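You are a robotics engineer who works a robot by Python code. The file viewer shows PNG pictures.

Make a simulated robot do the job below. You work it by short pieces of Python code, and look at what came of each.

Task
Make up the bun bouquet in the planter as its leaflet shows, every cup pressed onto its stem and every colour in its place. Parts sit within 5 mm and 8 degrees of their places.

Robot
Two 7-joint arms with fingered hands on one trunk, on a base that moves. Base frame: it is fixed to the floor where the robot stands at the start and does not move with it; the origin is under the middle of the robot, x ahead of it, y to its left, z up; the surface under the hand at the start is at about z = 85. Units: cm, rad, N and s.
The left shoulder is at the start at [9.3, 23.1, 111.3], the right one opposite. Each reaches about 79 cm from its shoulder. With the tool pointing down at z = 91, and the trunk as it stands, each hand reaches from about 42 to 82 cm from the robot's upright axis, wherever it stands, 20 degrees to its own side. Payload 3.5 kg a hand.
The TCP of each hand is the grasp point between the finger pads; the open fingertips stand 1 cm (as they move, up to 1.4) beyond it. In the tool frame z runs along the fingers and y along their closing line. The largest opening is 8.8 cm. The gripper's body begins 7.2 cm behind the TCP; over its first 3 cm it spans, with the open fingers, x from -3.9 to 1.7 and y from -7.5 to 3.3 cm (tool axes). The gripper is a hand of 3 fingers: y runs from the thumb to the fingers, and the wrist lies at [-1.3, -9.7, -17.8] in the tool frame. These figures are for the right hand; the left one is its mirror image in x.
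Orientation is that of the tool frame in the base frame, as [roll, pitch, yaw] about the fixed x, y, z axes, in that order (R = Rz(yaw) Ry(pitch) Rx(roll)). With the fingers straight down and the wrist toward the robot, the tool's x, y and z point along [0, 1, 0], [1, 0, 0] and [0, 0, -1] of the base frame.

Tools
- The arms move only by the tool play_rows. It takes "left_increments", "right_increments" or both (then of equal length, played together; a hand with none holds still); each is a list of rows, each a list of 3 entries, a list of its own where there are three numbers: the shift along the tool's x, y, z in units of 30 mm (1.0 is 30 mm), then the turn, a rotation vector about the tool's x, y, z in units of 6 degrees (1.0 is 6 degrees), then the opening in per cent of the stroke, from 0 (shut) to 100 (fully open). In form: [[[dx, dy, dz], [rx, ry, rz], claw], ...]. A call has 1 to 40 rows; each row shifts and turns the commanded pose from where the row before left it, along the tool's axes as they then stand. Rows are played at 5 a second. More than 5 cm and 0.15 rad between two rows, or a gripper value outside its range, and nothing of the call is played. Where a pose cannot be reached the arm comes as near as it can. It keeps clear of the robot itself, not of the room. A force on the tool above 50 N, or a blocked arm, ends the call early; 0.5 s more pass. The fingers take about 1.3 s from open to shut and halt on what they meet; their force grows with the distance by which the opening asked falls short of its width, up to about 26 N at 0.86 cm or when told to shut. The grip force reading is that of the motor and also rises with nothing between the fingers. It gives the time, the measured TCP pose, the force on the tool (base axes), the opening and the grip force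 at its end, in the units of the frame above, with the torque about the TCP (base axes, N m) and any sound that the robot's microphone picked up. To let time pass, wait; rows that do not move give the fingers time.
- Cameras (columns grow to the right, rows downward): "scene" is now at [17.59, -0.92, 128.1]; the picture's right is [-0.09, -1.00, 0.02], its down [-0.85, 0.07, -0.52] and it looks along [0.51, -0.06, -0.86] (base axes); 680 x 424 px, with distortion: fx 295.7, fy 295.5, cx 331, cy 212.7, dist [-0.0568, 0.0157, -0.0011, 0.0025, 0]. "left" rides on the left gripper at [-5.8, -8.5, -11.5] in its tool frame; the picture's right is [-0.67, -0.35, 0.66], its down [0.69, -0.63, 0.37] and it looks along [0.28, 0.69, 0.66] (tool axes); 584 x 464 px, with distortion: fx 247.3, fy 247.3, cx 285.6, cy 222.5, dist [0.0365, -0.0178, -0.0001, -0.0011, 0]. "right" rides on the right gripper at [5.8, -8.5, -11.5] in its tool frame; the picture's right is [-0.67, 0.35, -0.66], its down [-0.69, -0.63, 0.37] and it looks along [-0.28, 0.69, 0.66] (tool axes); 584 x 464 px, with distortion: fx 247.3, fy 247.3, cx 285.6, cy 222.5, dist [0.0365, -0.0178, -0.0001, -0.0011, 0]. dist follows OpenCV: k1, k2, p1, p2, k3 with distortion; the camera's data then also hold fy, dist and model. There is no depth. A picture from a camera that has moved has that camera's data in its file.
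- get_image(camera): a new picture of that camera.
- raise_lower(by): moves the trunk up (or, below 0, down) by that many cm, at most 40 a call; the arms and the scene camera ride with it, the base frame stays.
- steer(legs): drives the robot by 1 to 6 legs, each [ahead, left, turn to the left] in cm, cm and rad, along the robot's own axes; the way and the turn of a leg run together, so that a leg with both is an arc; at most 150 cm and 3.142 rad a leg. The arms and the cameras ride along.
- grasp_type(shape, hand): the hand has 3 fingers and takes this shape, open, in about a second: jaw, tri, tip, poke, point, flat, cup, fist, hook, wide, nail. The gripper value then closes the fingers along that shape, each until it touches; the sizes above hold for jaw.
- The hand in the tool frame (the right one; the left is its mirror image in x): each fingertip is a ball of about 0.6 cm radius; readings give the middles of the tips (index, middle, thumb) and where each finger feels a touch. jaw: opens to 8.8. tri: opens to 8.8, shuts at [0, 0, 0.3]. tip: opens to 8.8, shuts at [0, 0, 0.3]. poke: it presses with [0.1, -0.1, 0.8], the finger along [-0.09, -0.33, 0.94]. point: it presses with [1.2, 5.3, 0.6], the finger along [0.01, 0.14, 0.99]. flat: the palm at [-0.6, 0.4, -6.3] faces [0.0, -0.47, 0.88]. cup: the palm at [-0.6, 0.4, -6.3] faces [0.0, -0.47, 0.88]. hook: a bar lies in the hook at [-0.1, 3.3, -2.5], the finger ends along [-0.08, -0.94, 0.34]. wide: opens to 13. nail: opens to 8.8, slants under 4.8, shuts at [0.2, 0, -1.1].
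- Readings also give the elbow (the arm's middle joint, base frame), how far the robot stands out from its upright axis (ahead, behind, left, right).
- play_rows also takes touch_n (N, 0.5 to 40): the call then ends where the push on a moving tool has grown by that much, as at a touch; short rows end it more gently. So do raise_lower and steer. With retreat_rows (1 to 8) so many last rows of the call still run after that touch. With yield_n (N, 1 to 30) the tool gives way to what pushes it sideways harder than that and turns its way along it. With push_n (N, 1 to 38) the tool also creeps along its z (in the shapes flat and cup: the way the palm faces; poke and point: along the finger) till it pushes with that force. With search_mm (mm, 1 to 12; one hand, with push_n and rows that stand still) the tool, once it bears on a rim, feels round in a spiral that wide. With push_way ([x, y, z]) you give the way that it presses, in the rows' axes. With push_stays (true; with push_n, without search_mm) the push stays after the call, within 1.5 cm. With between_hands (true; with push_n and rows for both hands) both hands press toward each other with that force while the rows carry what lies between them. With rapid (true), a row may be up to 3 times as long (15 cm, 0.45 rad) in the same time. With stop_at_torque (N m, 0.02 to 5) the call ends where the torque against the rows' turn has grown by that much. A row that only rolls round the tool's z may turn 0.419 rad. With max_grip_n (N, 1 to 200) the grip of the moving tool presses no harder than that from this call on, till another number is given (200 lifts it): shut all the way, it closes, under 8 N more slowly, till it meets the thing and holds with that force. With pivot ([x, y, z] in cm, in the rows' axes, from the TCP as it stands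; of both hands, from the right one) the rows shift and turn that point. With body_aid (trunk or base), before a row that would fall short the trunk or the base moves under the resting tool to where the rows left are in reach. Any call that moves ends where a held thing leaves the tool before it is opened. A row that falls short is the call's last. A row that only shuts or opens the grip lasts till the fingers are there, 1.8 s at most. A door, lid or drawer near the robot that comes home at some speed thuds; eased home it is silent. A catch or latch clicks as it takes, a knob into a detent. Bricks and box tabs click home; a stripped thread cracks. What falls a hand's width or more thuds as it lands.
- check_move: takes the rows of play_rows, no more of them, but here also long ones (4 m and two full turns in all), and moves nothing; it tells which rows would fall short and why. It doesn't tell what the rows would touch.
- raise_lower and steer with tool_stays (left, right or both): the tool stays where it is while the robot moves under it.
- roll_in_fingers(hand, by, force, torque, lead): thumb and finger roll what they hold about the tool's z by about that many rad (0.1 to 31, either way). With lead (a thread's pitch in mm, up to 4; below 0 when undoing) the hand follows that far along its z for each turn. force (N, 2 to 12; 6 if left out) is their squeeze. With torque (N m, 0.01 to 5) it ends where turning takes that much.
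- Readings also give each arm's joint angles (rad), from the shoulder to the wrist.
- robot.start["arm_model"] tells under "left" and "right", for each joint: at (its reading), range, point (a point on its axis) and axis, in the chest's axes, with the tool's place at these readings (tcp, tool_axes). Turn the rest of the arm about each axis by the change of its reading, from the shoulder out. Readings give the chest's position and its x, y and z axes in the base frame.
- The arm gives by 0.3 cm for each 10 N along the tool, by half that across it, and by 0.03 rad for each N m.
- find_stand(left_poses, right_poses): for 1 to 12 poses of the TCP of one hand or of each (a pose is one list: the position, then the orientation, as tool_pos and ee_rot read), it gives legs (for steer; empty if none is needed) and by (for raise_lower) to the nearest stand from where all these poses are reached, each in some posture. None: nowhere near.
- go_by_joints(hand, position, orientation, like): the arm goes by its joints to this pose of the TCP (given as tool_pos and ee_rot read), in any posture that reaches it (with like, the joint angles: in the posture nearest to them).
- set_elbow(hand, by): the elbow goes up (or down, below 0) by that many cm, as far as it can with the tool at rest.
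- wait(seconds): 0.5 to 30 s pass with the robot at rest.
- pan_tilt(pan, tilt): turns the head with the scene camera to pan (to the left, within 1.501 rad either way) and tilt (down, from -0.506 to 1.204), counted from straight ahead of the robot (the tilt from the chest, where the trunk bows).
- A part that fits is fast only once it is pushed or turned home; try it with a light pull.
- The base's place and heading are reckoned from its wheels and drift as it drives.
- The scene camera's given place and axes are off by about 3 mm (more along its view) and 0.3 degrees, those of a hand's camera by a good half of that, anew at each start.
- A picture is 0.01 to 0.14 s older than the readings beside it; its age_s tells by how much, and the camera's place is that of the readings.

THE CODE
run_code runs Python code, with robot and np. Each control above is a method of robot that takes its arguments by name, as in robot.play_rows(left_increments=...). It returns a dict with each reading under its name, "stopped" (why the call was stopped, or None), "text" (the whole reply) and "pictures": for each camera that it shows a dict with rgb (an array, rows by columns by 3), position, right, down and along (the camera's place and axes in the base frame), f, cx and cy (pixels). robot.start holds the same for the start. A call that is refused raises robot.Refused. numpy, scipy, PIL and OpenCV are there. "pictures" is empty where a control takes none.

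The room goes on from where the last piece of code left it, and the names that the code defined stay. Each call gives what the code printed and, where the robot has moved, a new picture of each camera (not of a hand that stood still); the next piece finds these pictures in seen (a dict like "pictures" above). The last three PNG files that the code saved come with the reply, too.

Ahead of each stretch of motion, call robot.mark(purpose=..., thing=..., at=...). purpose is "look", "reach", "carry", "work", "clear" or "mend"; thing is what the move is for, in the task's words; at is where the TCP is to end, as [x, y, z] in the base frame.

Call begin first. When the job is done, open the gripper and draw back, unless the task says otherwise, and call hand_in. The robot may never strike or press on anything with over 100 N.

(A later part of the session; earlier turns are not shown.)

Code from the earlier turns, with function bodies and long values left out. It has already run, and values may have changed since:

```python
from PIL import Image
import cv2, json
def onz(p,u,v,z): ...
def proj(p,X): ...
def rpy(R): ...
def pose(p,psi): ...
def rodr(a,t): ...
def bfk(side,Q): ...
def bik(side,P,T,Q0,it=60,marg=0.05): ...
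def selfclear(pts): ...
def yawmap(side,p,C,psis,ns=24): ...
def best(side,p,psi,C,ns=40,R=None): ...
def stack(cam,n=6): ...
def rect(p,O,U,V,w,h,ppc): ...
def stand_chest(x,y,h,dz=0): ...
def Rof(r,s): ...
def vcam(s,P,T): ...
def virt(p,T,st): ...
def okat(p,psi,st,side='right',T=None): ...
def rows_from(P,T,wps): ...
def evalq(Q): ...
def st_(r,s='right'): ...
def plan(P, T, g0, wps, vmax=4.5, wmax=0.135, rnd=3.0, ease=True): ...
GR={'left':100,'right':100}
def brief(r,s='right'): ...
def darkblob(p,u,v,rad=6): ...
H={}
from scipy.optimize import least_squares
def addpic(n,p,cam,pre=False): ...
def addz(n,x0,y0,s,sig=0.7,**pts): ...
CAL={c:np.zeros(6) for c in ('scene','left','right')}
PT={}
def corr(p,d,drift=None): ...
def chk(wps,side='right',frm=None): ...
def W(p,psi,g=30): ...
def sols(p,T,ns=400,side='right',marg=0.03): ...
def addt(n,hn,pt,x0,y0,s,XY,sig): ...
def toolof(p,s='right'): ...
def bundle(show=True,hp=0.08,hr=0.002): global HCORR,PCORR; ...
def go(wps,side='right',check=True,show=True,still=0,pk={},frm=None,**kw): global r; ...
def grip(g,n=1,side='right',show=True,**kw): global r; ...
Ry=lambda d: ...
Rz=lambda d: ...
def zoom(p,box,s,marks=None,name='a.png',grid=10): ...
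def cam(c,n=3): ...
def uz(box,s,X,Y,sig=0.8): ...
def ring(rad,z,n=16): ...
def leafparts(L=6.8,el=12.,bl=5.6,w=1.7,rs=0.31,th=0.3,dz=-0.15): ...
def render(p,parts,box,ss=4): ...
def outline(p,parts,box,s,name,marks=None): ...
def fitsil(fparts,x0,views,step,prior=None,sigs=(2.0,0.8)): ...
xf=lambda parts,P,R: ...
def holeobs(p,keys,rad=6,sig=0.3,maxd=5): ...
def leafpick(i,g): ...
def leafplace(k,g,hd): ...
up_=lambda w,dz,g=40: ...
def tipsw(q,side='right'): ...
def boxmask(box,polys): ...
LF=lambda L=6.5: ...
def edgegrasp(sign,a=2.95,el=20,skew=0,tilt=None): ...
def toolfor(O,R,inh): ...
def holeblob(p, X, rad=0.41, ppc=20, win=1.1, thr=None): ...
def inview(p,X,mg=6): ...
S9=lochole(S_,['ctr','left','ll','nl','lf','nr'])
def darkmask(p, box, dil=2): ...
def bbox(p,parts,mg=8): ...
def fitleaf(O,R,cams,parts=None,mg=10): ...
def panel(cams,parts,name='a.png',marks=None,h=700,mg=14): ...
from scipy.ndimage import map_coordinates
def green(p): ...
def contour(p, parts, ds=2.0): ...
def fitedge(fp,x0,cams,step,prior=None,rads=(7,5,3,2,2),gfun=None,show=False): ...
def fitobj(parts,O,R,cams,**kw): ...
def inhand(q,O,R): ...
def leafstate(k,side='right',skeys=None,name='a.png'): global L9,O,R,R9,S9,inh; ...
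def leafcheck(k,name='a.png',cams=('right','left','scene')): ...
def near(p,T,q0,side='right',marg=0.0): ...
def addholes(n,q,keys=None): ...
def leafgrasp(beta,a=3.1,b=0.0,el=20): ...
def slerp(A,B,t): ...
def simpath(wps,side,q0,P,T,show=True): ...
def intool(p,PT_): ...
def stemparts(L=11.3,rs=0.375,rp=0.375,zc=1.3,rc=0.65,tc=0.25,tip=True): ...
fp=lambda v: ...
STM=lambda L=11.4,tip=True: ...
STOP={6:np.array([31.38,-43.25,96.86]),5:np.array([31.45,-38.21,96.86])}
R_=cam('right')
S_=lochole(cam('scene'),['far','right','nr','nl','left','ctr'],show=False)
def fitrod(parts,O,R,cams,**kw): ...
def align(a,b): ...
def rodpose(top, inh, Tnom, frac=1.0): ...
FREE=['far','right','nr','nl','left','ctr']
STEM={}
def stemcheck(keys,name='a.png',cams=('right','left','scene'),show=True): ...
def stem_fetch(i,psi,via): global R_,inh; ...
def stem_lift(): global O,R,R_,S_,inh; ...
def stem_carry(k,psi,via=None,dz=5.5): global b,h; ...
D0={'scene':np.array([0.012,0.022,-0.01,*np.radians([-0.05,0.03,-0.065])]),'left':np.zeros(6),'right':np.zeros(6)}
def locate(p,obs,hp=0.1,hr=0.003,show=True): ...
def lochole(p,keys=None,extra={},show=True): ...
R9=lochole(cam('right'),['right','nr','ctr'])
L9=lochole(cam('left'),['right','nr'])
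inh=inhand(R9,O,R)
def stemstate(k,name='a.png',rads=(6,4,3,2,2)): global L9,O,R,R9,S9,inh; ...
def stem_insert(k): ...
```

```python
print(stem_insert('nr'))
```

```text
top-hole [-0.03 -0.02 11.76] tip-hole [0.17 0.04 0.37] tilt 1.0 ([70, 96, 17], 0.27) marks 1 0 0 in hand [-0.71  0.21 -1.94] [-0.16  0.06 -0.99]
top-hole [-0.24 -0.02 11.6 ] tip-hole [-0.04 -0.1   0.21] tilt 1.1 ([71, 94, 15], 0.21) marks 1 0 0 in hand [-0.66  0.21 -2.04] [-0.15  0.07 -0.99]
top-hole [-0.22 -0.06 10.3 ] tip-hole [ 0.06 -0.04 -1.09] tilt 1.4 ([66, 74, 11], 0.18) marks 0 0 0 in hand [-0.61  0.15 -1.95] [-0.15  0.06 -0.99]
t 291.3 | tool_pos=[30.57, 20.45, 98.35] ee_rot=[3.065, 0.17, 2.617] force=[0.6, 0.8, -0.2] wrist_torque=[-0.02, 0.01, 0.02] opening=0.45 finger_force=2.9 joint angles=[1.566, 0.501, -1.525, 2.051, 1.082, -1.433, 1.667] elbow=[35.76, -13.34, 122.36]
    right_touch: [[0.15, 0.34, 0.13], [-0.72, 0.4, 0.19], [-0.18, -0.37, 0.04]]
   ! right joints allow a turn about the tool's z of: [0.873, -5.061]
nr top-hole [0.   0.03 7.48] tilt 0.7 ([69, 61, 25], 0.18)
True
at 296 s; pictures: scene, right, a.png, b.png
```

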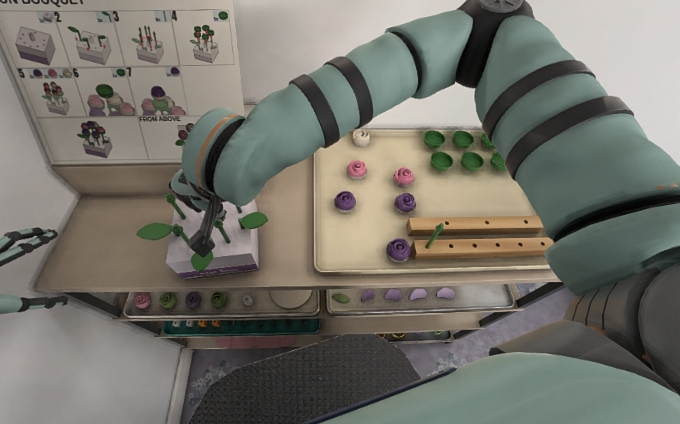

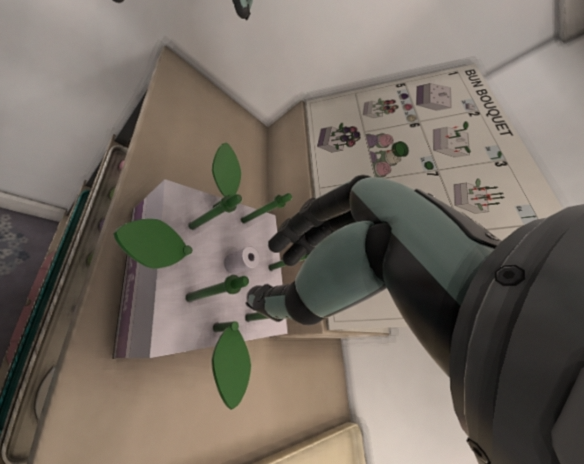

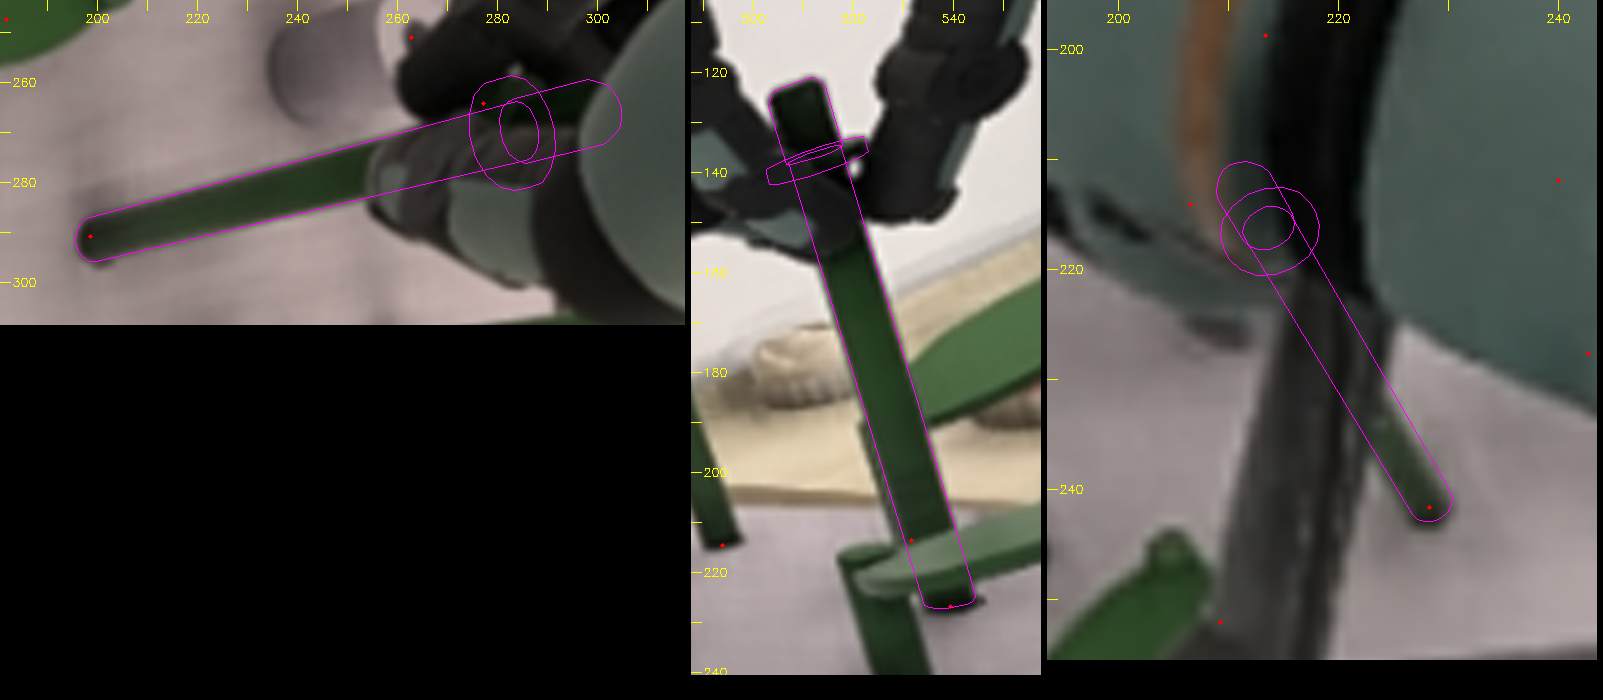

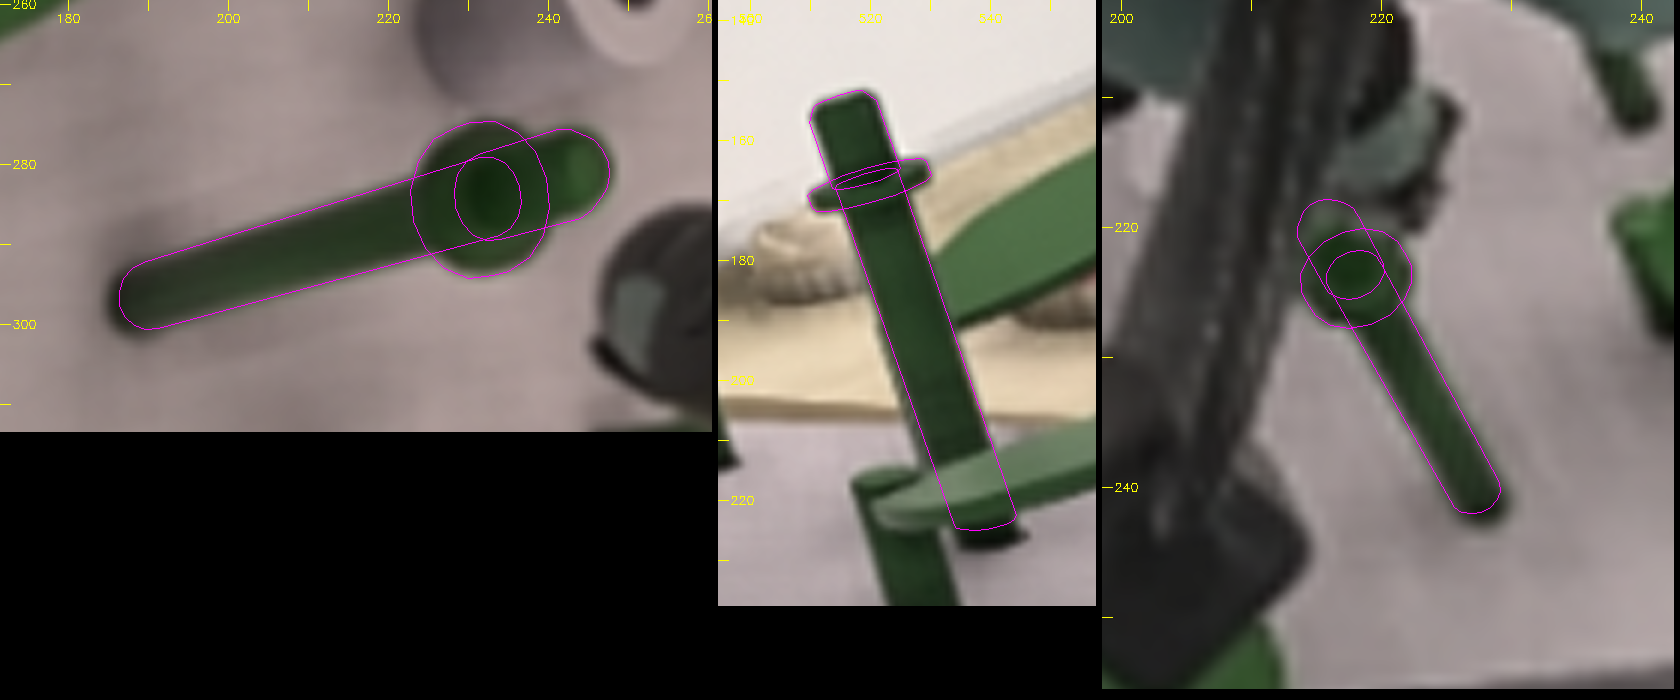

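```python
stem_fetch(1,72,[W((32,13,106),62,30),W((33,-9,105),70,30)])
robot.mark(purpose='carry',thing='stem',at=(PT['Hctr']+[0,0,5.6]).tolist())
stem_lift()
```

```text
t 299.8 | tool_pos=[30.99, -18.4, 97.92] ee_rot=[-3.142, -0.001, 2.823] force=[0.2, -0.5, 1.0] wrist_torque=[0.01, 0.02, 0.02] opening=2.35 finger_force=0.0 joint angles=[1.084, 1.988, -1.522, 2.433, 1.995, -0.457, -0.492] elbow=[13.86, -46.47, 131.71]
   ! right joints allow a turn about the tool's z of: [0.0, -3.665]
stem seen off by [0.13 0.17] ([60], 0.2)
t 302.6 | tool_pos=[31.37, -18.02, 95.25] ee_rot=[-3.142, -0.001, 2.823] force=[0.1, 0.5, -0.3] wrist_torque=[0.0, -0.02, -0.01] opening=0.46 finger_force=2.8 joint angles=[1.03, 1.904, -1.543, 2.398, 1.831, -0.387, -0.414] elbow=[15.53, -46.05, 130.27]
    right_touch: [[0.18, 0.66, -0.23], [-0.57, 0.54, 0.29], [-0.16, -0.29, -0.08]]
   ! right joints allow a turn about the tool's z of: [0.0, -3.84]
   tips [[0.46, 0.73, 0.3], [-0.93, 0.88, 0.28], [-0.03, -0.67, 0.27]]
t 304.0 | tool_pos=[31.34, -17.89, 99.16] ee_rot=[-3.142, -0.001, 2.823] force=[-0.1, 0.1, -0.5] wrist_torque=[0.0, -0.03, 0.0] opening=0.39 finger_force=3.3 joint angles=[1.094, 1.993, -1.478, 2.438, 2.025, -0.496, -0.459] elbow=[13.52, -46.5, 132.12]
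    right_touch: [[0.11, 0.56, -0.14], [-0.64, 0.69, 0.18], [-0.15, -0.22, 0.02]]
   ! right joints allow a turn about the tool's z of: [0.0, -3.665]
in hand [-0.54  0.4  -1.95] [-0.11  0.08 -0.99] ([81, 40], 0.16)
at 305 s; pictures: scene, right, a.png
```

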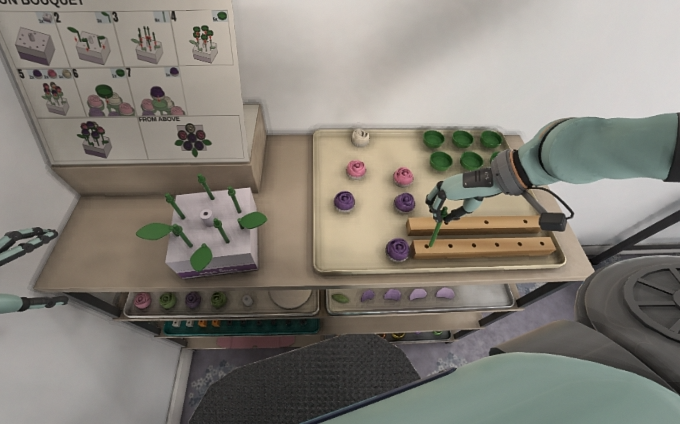

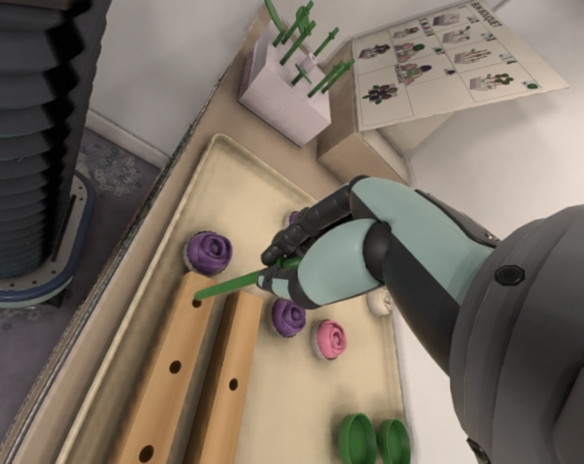

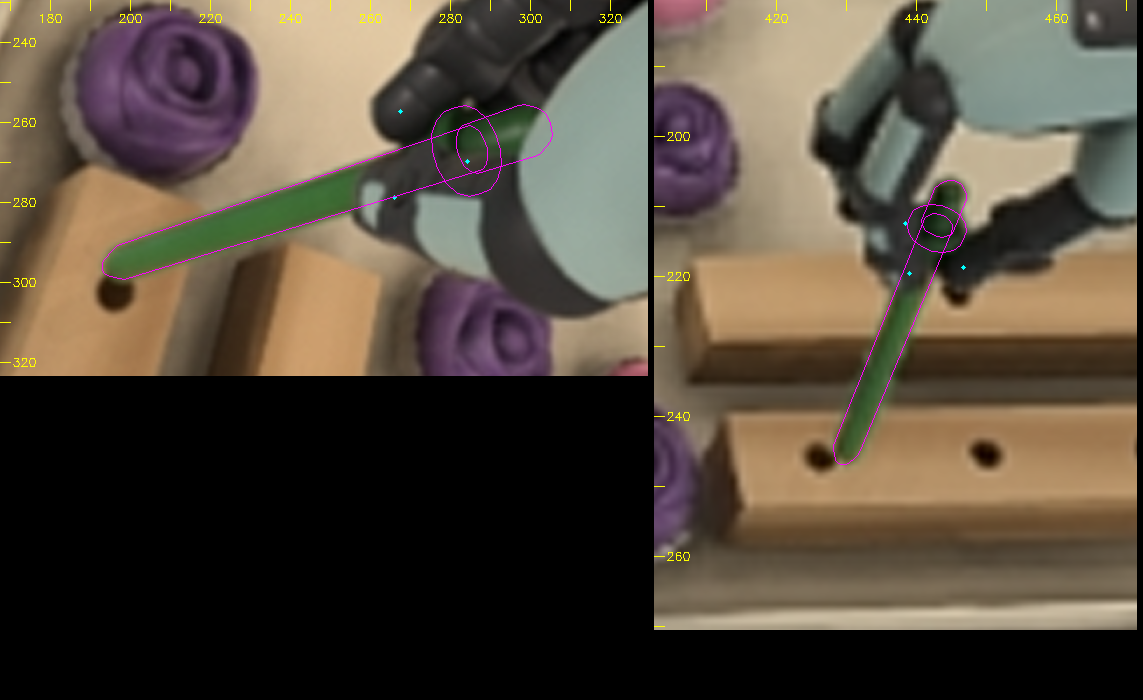

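```python
assert abs(inh[0][2]+1.8)<0.5
stem_carry('ctr',60,via=[34.5,0,112],dz=5.8)
```

```text
t 312.0 | tool_pos=[34.5, 24.01, 106.62] ee_rot=[3.058, 0.107, 2.619] force=[0.5, 0.0, 0.3] wrist_torque=[-0.02, 0.0, -0.02] opening=0.46 finger_force=2.6 joint angles=[1.742, 0.546, -1.429, 1.881, 1.335, -1.258, 1.44] elbow=[35.51, -12.79, 128.31]
    right_touch: [[0.1, 0.41, 0.09], [-0.65, 0.44, 0.22], [-0.23, -0.19, 0.09]]
   ! right joints allow a turn about the tool's z of: [1.396, -2.269]
top-hole [-0.03 -0.3  12.71] tip-hole [-0.41  0.07  1.32] tilt 2.7 ([72, 86, 31], 0.21) marks 0 0 1 in hand [-0.73  0.43 -1.98] [-0.15  0.07 -0.99]
at 314 s; pictures: scene, right, a.png
```

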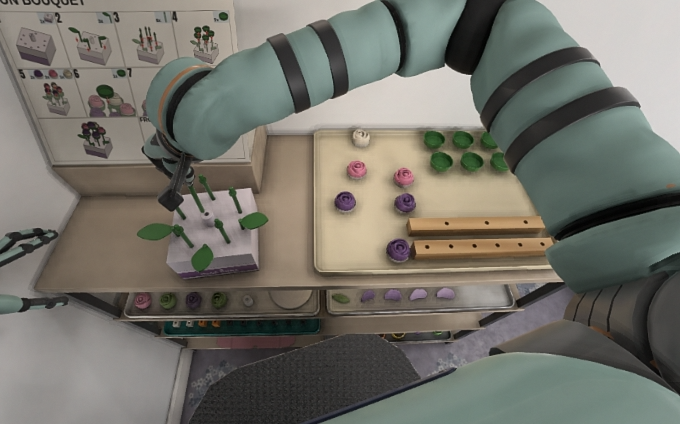

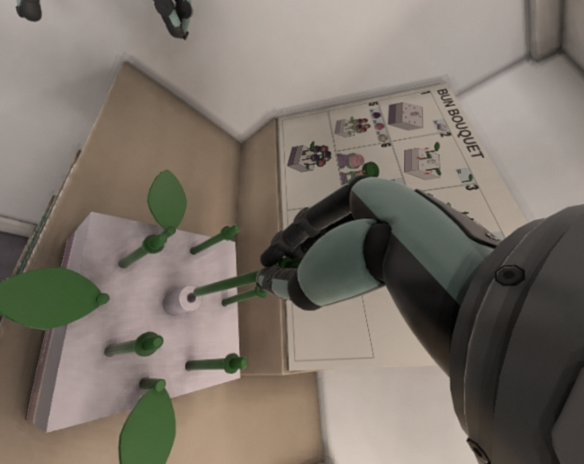

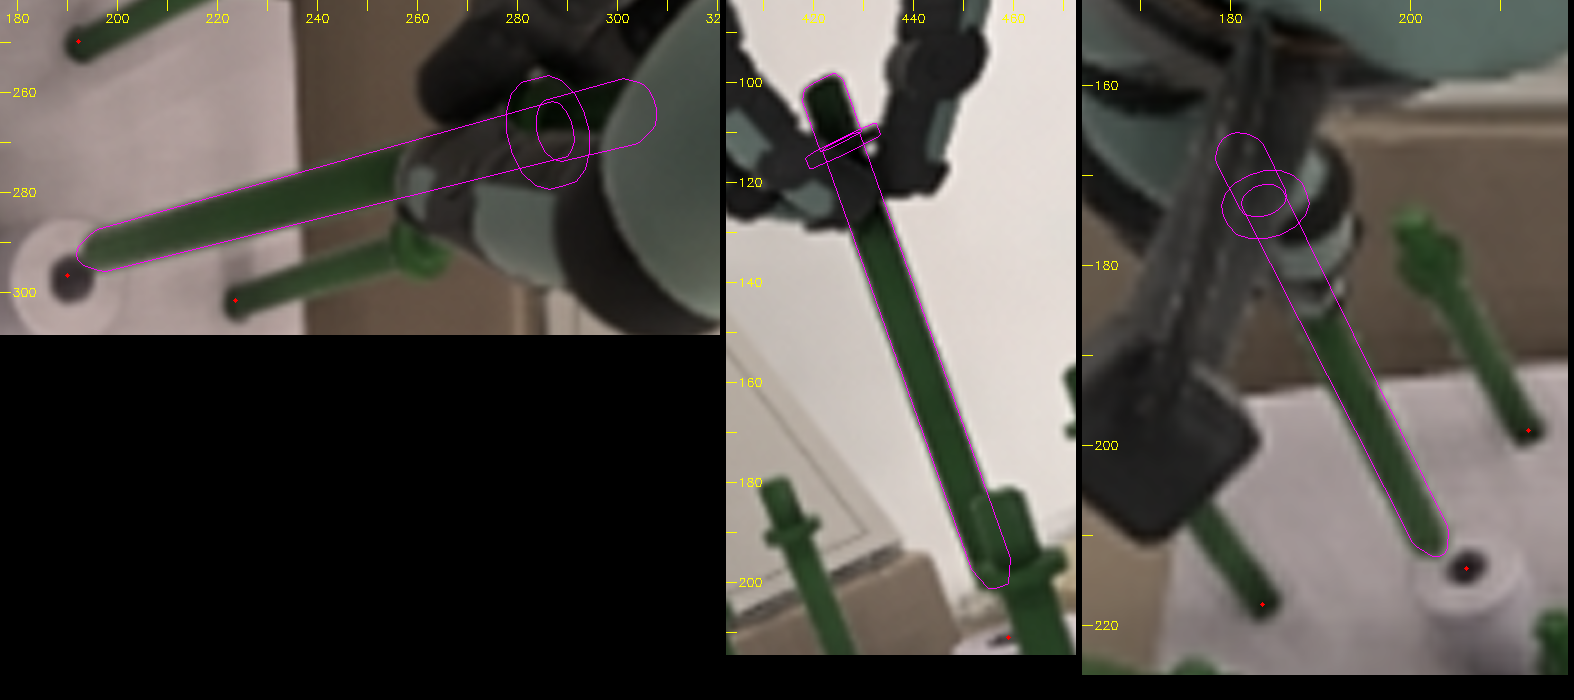

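```python
print(PCORR.keys())
ims=[]
for p in [PCORR['r10'],PCORR['r5'],R9,S9]:
    im=rect(p,np.array([46,35.,93.05]),[0,-1,0],[-1,0,0],22,22,30).copy()
    for k in H:
        X=PT['H'+k];cv2.circle(im,(int(round((35-X[1])*30)),int(round((46-X[0])*30))),2,(255,0,0),-1)
    ims.append(im)
Image.fromarray(np.concatenate([np.concatenate(ims[:2],1),np.concatenate(ims[2:],1)])).save('a.png')
```

```text
dict_keys(['s0', 's1', 's2', 's3', 's5', 'r0', 'r2', 'r5', 'l3', 'l4', 'l5', 'r6', 's6', 'r10', 'r8', 'r7', 'r9'])
at 314 s; pictures: a.png
```

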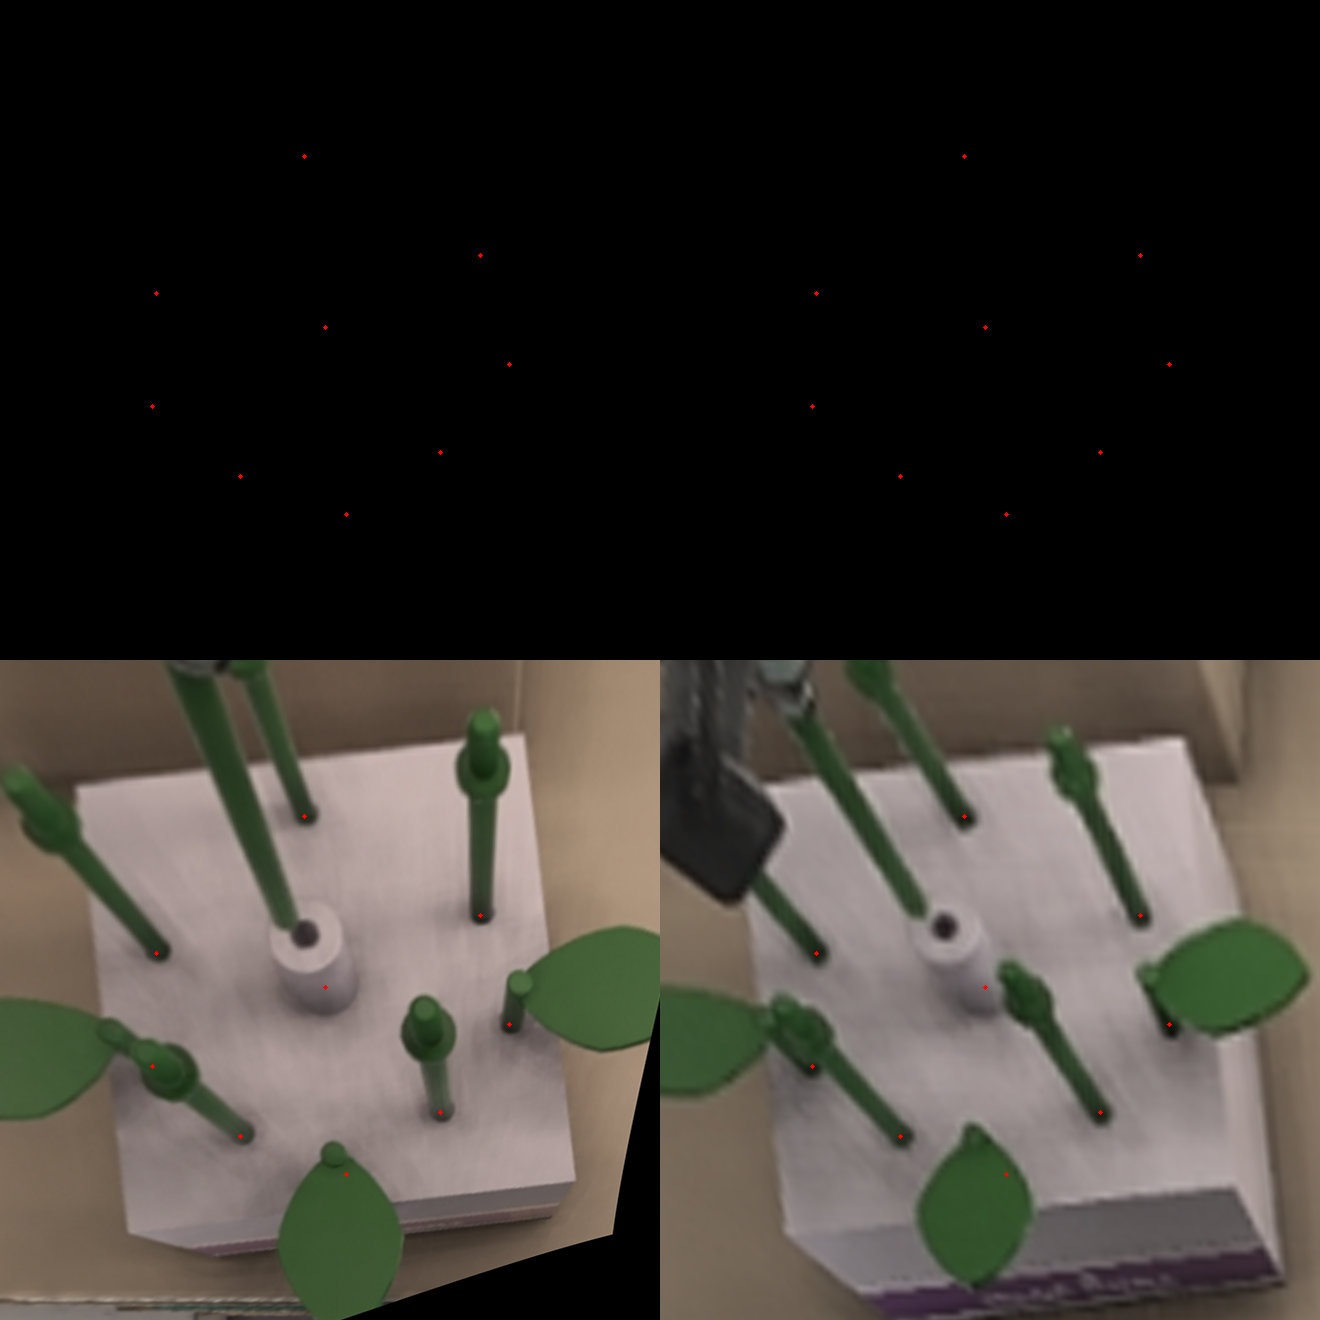

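```python
PC=np.array([35.11,24.17,93.05]);PYAW=6.7;PHW=7.5
def pedges(hw=None,c=None,yaw=None,n=24):
    hw=PHW if hw is None else hw;c=PC if c is None else c;yaw=PYAW if yaw is None else yaw
    X=[];N=[];E=[]
    for e in range(4):
        Rr=Rz(yaw+90*e)
        for t in np.linspace(-hw+0.4,hw-0.4,n): X.append(c+Rr@[hw,t,0]);N.append(Rr[:,0]);E.append(e)
    return np.array(X),np.array(N),np.array(E)
def edgeobs(p,rad=3.0):
    X,N,E=pedges();ok=np.array([inview(p,x,8) for x in X]);
    if ok.sum()<2: return np.zeros(0,int),np.zeros((0,2)),np.zeros((0,2))
    idx=np.where(ok)[0];X,N=X[ok],N[ok];Tn=np.cross([0,0,1.],N)
    q=proj(p,X);t=proj(p,X+0.1*Tn)-q;t/=np.linalg.norm(t,axis=1)[:,None];n=np.stack([t[:,1],-t[:,0]],1);n*=np.sign(((proj(p,X+0.1*N)-q)*n).sum(1))[:,None]
    im=p['rgb'].astype(float);s=np.arange(-rad,rad+.01,0.2)
    def samp(A,off): 
        return np.mean([map_coordinates(A,[(z:=q[:,None]+k*t[:,None]+(s+off)[None,:,None]*n[:,None])[...,1],z[...,0]],order=1,cval=np.nan) for k in (-1,0,1)],0)
    gr=np.sqrt(sum((samp(im[...,k],0.7)-samp(im[...,k],-0.7))**2 for k in range(3)));gr=np.nan_to_num(gr)
    g=green(p);lum=im.mean(2)
    bad=np.maximum(samp(g,-2).max(1),samp(g,2).max(1))>0.2
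    j=gr.argmax(1);best=gr.max(1);ar=np.arange(len(j))
    ins=np.stack([samp(im[...,k],-2.2)[ar,j] for k in range(3)],1);out=samp(lum,2.2)[ar,j]
    good=(best>12)&(j>0)&(j<len(s)-1)&~bad&(ins.mean(1)>105)&(out>60)&(ins[:,2]>0.83*ins[:,0])&(ins[:,0]>=ins[:,1])
    wt=np.clip(gr-0.6*best[:,None],0,None)*(np.abs(s[None]-s[j][:,None])<1.6);off=(wt*s).sum(1)/(wt.sum(1)+1e-9)
    return idx[good],(q+off[:,None]*n)[good],n[good]
def locp(p,show=True,extra=None):
    raw=p['raw'];c=raw['cam'];d=D0[c].copy();hp,hr=(0.12,0.003) if c=='right' else (0.06,0.0015);X0,_,E=pedges();idx=[]
    for rad in (3.5,2.2):
        q=corr(raw,CAL[c]+d);idx,uv,n=edgeobs(q,rad)
        if len(idx)<4: break
        def f(d):
            q=corr(raw,CAL[c]+d);o=[((proj(q,X0[idx])-uv)*n).sum(1)/0.6,(d-D0[c])/np.array([hp]*3+[hr]*3)]
            if extra: o+=[(proj(q,x)-np.array(u[:2]))/u[2] for x,u in extra]
            return np.concatenate(o)
        so=least_squares(f,d,loss='cauchy',f_scale=1.5,x_scale=np.array([.1]*3+[.003]*3));d=so.x
    q=corr(raw,CAL[c]+d);q['raw']=raw;q['tool']=toolof(corr(raw,d),c) if c!='scene' else None;q['n']=np.bincount(E[idx],minlength=4).tolist() if len(idx) else [0]*4
    if show: print('locp',c,q['n'],'d',np.round(d[:3],2),np.round(np.degrees(d[3:]),2),'res %.2f'%(np.median(np.abs(so.fun[:len(idx)]))*0.6 if len(idx)>=4 else -1))
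    return q
for k,p in PCORR.items():
    if inview(p,PC):
        idx,uv,n=edgeobs(p);X0,N,E=pedges()
        if len(idx)<4: continue
        Y=np.array([onz(p,*u,93.05) for u in uv]);e=((Y-X0[idx])*N[idx]).sum(1)
        print(k,[(int((E[idx]==j).sum()),round(float(np.median(e[E[idx]==j])),2)) if (E[idx]==j).any() else None for j in range(4)])
for p in (R9,L9,S9):
    q=locp(p);print(proj(q,PT['Hctr']),proj(p,PT['Hctr']))
```

```text
s0 [(21, 0.05), (24, 0.08), (24, 0.01), (24, 0.0)]
s1 [(21, 0.03), (24, 0.07), (24, -0.0), (22, -0.01)]
s2 [(21, 0.01), (24, 0.06), (9, -0.0), (15, -0.01)]
s3 [(24, 0.01), (24, 0.05), (11, -0.02), (12, 0.11)]
s5 [(24, 0.05), (24, 0.06), (24, 0.01), (22, 0.03)]
l3 [(21, 0.06), (16, 0.05), (23, 0.01), (24, 0.0)]
l5 [(23, 0.11), (24, 0.04), (18, 0.01), (20, 0.02)]
r6 [(24, 0.02), (20, 0.06), (24, -0.01), (22, 0.1)]
s6 [(24, 0.15), (24, 0.06), (24, -0.08), (22, 0.03)]
r8 [(24, -0.3), (23, -0.55), (24, 0.2), (20, 0.41)]
r7 [(19, 0.04), (6, 0.02), (3, -0.01), (10, 0.04)]
r9 [(20, 0.04), None, (11, -0.01), (20, -0.03)]
locp right [17, 12, 10, 17] d [-0.08 -0.05 -0.04] [ 0.04 -0.06 -0.04] res 0.04
[191.24 297.07] [189.92 296.62]
locp left [12, 17, 15, 8] d [ 0.04 -0.08  0.14] [-0.04  0.04  0.  ] res 0.12
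[459.33 211.31] [459.02 210.94]
locp scene [13, 10, 16, 10] d [0.01 0.02 0.02] [-0.04  0.04 -0.1 ] res 0.12
[206.11 213.58] [206.2  213.62]
at 314 s; pictures: none, as the robot has not moved
```

```python
PC=np.array([35.125,24.195,93.05]);PHW=7.53
lochole_old=lochole
def lochole(p,keys=None,extra={},show=False): return locp(p,show=show)
stemstate('ctr')
print(stem_insert('ctr'))
```

```text
top-hole [-0.05 -0.22 12.71] tip-hole [-0.44  0.14  1.32] tilt 2.7 ([73, 88, 31], 0.17) marks [15, 12, 10, 18] [11, 16, 14, 7] [13, 10, 16, 9] in hand [-0.8   0.52 -1.9 ] [-0.15  0.07 -0.99]
top-hole [ 0.07  0.06 11.56] tip-hole [0.09 0.04 0.16] tilt 0.2 ([65, 81, 28], 0.15) marks [17, 12, 9, 16] [11, 16, 16, 7] [12, 7, 15, 9] in hand [-0.79  0.5  -1.91] [-0.16  0.07 -0.99]
top-hole [-0.02  0.21 10.3 ] tip-hole [ 0.04  0.07 -1.1 ] tilt 0.8 ([60, 71, 25], 0.13) marks [16, 12, 10, 18] [11, 15, 16, 7] [12, 6, 15, 9] in hand [-0.78  0.53 -1.87] [-0.15  0.08 -0.99]
t 326.4 | tool_pos=[34.61, 24.18, 101.42] ee_rot=[3.073, 0.158, 2.621] force=[-0.1, 0.5, 0.1] wrist_torque=[-0.01, 0.0, 0.0] opening=0.33 finger_force=2.8 joint angles=[1.663, 0.478, -1.499, 1.847, 1.197, -1.269, 1.475] elbow=[35.89, -11.8, 125.15]
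    right_touch: [[-0.02, 0.27, 0.22], [-0.73, 0.51, 0.21], [-0.29, -0.13, 0.23]]
   ! right joints allow a turn about the tool's z of: [1.222, -2.618]
ctr top-hole [0.02 0.09 8.  ] tilt 0.1 ([42, 48, 29], 0.13)
True
at 332 s; pictures: scene, right, a.png, b.png
```

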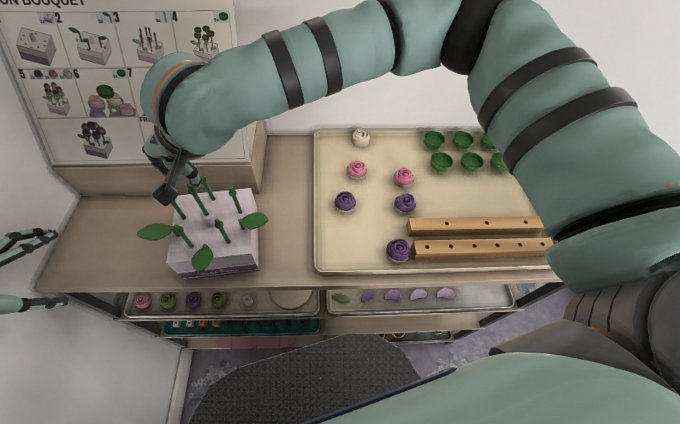

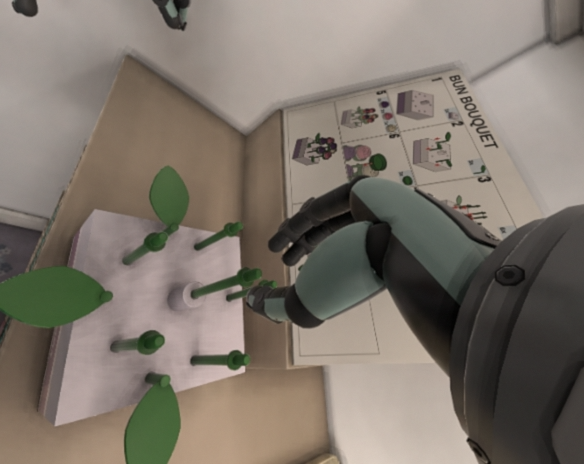

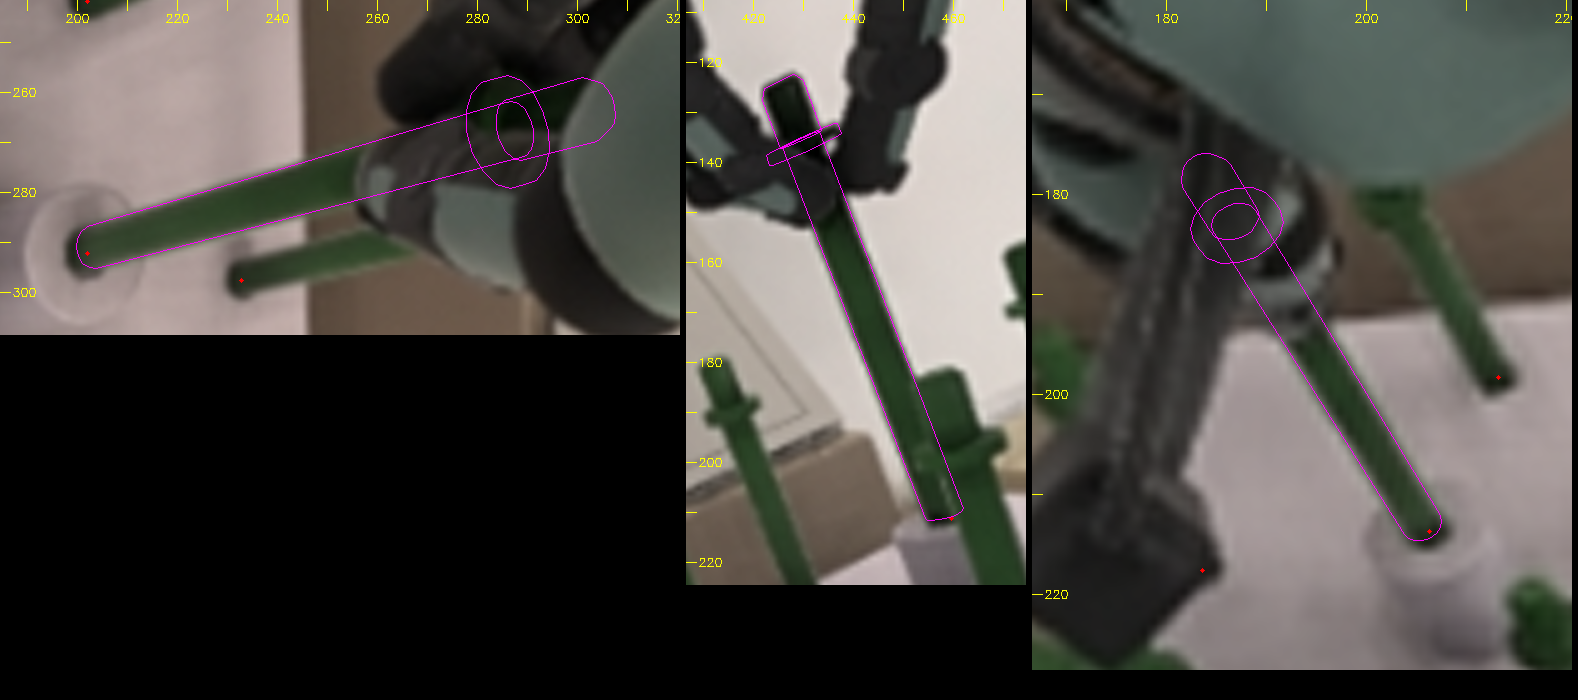

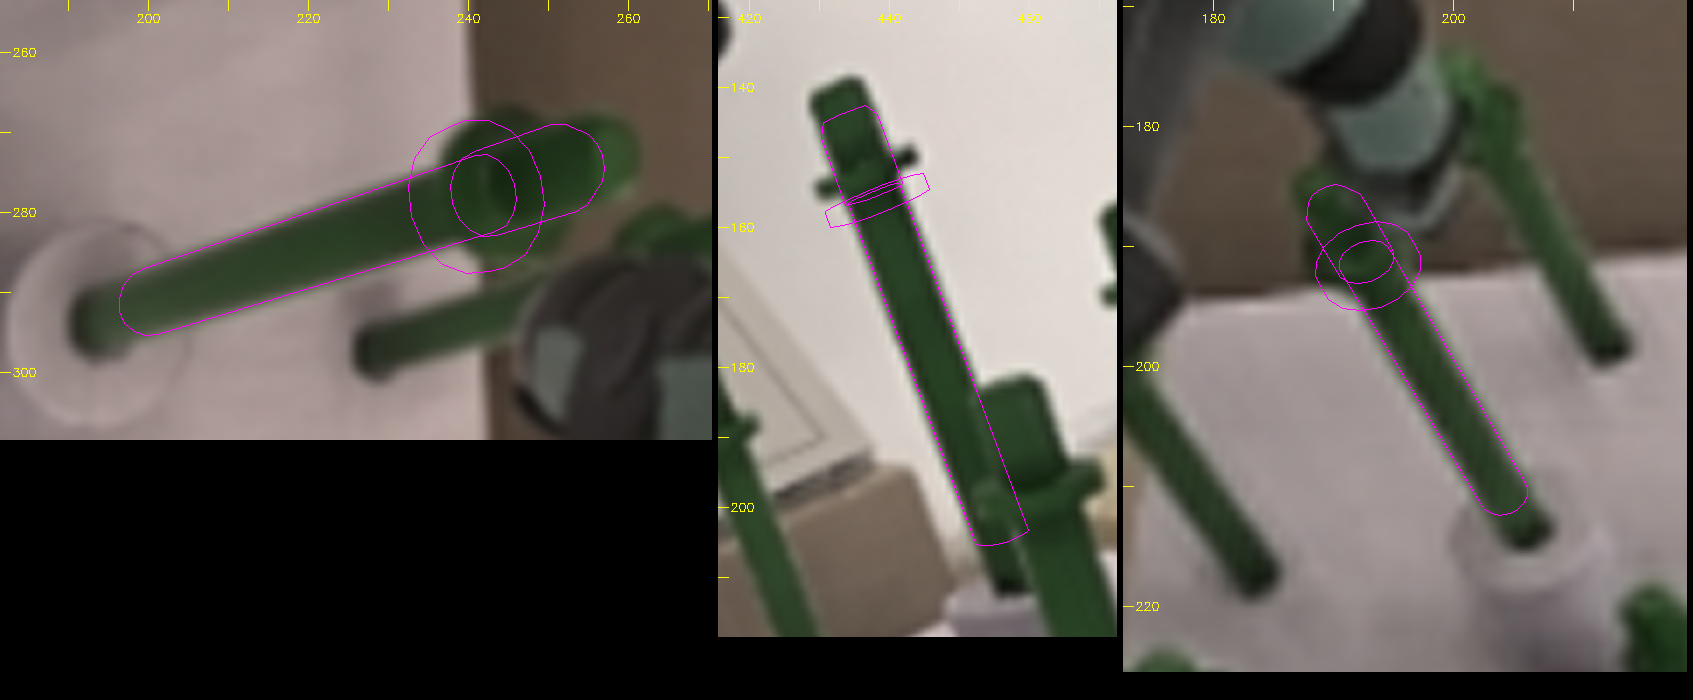

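```python
STEM['ctr']=(PT['Hctr']+[0,0.05,8.4],np.eye(3))
cs=stemcheck(['ctr','far','left','nl','nr','right'],'a.png')
R20,L20,S20=cs
# leaflet zoom from the right camera
zoom(R20,(280,70,500,240),6,None,'b.png');
```

```text
ctr top-hole [0.02 0.09 8.47] tilt 0.1 ([64, 62, 30], 0.13)
far top-hole [-0.14  0.17  7.46] tilt 1.2 ([32, 56, 26], 0.16)
left top-hole [ 0.04 -0.01  7.44] tilt 0.0 ([45, 56, 22], 0.09)
nl top-hole [-0.19 -0.24  7.46] tilt 1.7 ([50, 66, 26], 0.18)
nr top-hole [ 0.06 -0.    7.44] tilt 0.5 ([43, 57, 27], 0.15)
right top-hole [ 0.1  -0.02  7.44] tilt 0.1 ([55, 65, 24], 0.13)
at 335 s; pictures: a.png, b.png
```

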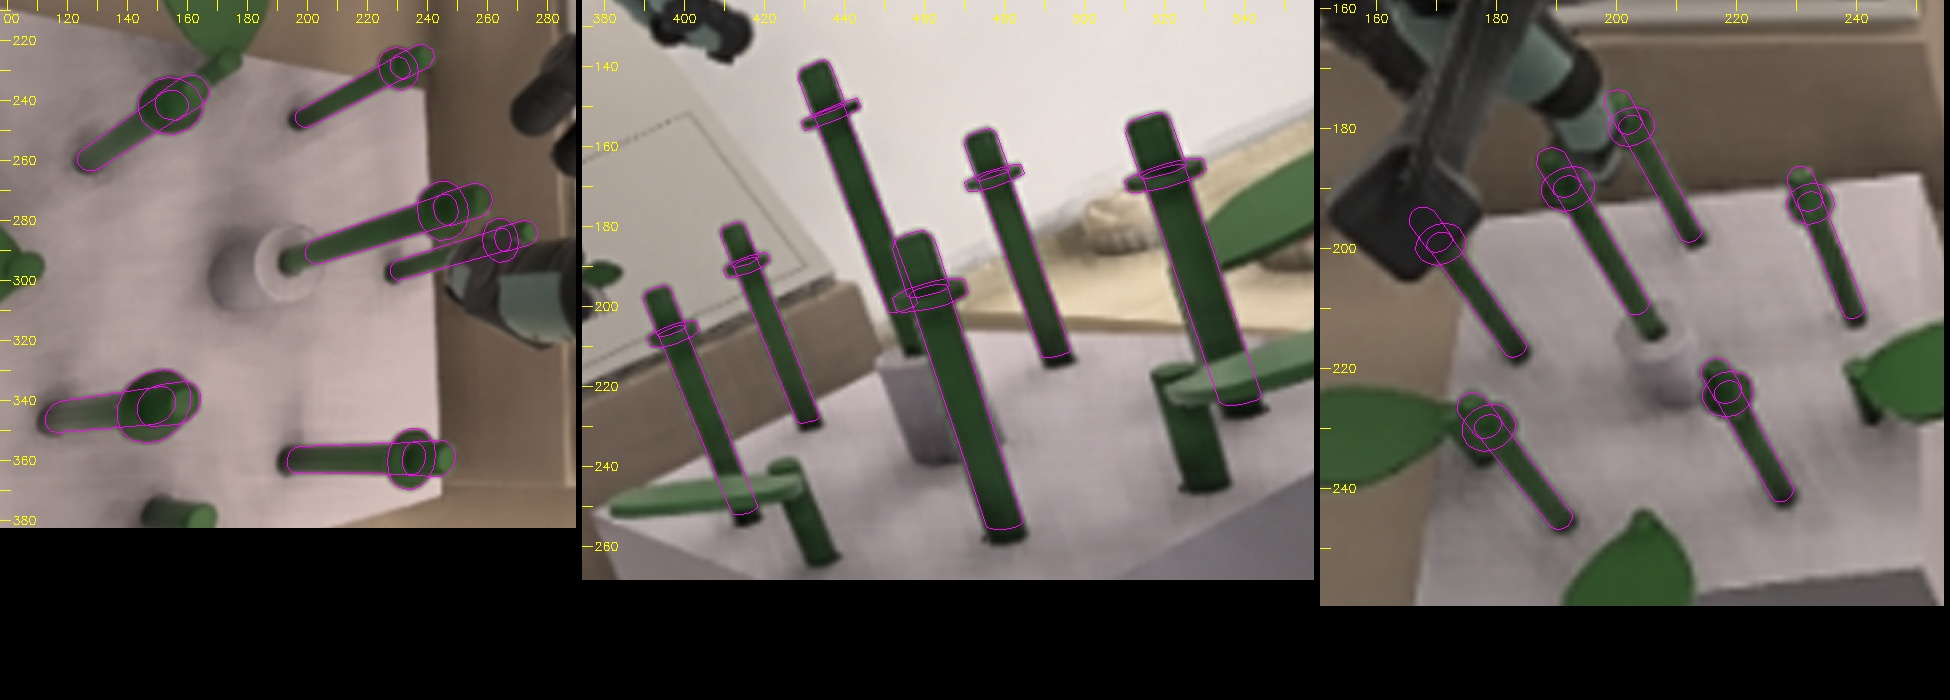

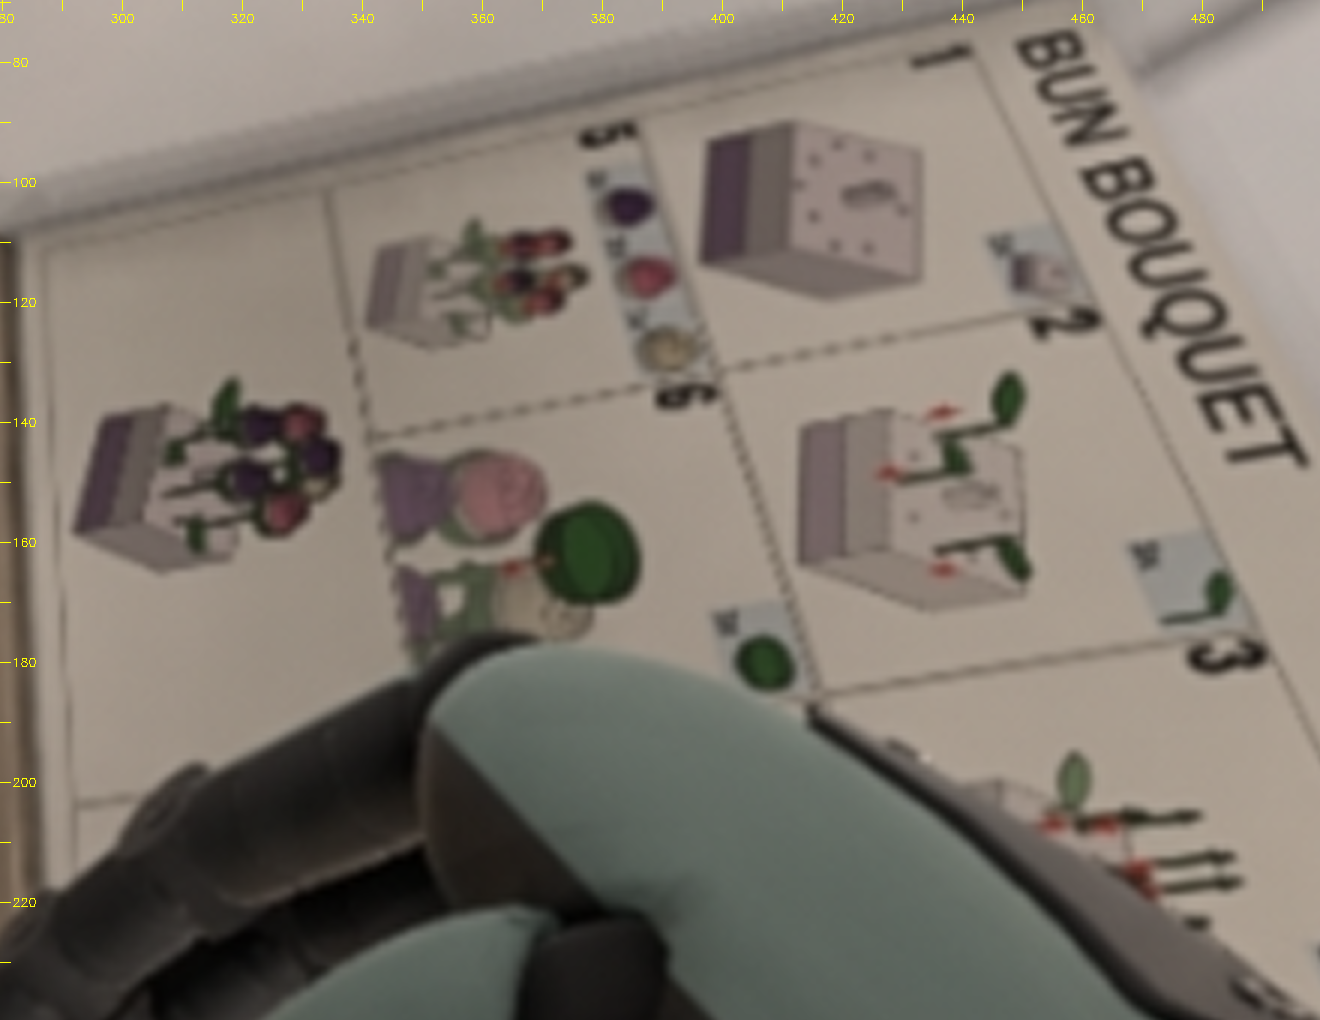

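```python
C0=np.array([59.5,-35,87.5]);ims=[]
allpics=dict(PCORR);allpics['R_']=R_;allpics['S_']=S_
for k,p in allpics.items():
    if inview(p,C0):
        d=C0-p['position'];print(k,np.round(p['position'],1),'dist %.0f elev %.0f'%(np.linalg.norm(d),np.degrees(np.arcsin(-d[2]/np.linalg.norm(d)))),np.round(proj(p,C0)))
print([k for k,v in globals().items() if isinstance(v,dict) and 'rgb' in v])
```

```text
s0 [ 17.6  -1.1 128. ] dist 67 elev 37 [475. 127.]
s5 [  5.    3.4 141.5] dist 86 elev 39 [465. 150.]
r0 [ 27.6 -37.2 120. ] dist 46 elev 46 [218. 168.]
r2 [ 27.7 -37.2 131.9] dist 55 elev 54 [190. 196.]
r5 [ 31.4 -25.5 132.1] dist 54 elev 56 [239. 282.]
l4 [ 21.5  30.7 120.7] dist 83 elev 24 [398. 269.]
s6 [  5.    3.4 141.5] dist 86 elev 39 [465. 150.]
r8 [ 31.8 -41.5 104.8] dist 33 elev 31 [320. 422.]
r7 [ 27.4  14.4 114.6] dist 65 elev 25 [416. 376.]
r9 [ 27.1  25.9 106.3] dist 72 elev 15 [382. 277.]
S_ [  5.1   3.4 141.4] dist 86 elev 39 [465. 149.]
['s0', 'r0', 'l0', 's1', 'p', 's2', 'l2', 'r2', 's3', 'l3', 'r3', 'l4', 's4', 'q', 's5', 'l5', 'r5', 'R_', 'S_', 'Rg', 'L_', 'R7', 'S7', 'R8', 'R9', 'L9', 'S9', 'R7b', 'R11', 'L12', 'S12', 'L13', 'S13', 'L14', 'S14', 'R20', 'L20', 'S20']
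at 335 s; pictures: none, as the robot has not moved
```

```python
box3=np.array([[x,y,z] for x in (52,67) for y in (-23.5,-46.5) for z in (85.4,88)])
def crop(p,X,h=480,mg=4):
    bx=bbox(p,[X],mg);s=max(2,int(min(h/(bx[3]-bx[1]),950/(bx[2]-bx[0]))));o=zoom(p,bx,s,None,None);return np.pad(o,((0,max(0,h-o.shape[0])),(0,max(0,950-o.shape[1])),(0,0)))[:h,:950]
ks=['r0','r5','r8','r9','s0','r7']
ims=[crop(PCORR[k],box3,600) for k in ks]
Image.fromarray(np.concatenate([np.concatenate(ims[0:2],1),np.concatenate(ims[2:4],1)])).save('a.png')
ims2=[crop(R_,box3,600),crop(R9,box3,600) if inview(R9,C0) else ims[4],ims[4],ims[5]]
Image.fromarray(np.concatenate([np.concatenate(ims2[0:2],1),np.concatenate(ims2[2:4],1)])).save('b.png')
```

```text
at 335 s; pictures: a.png, b.png
```

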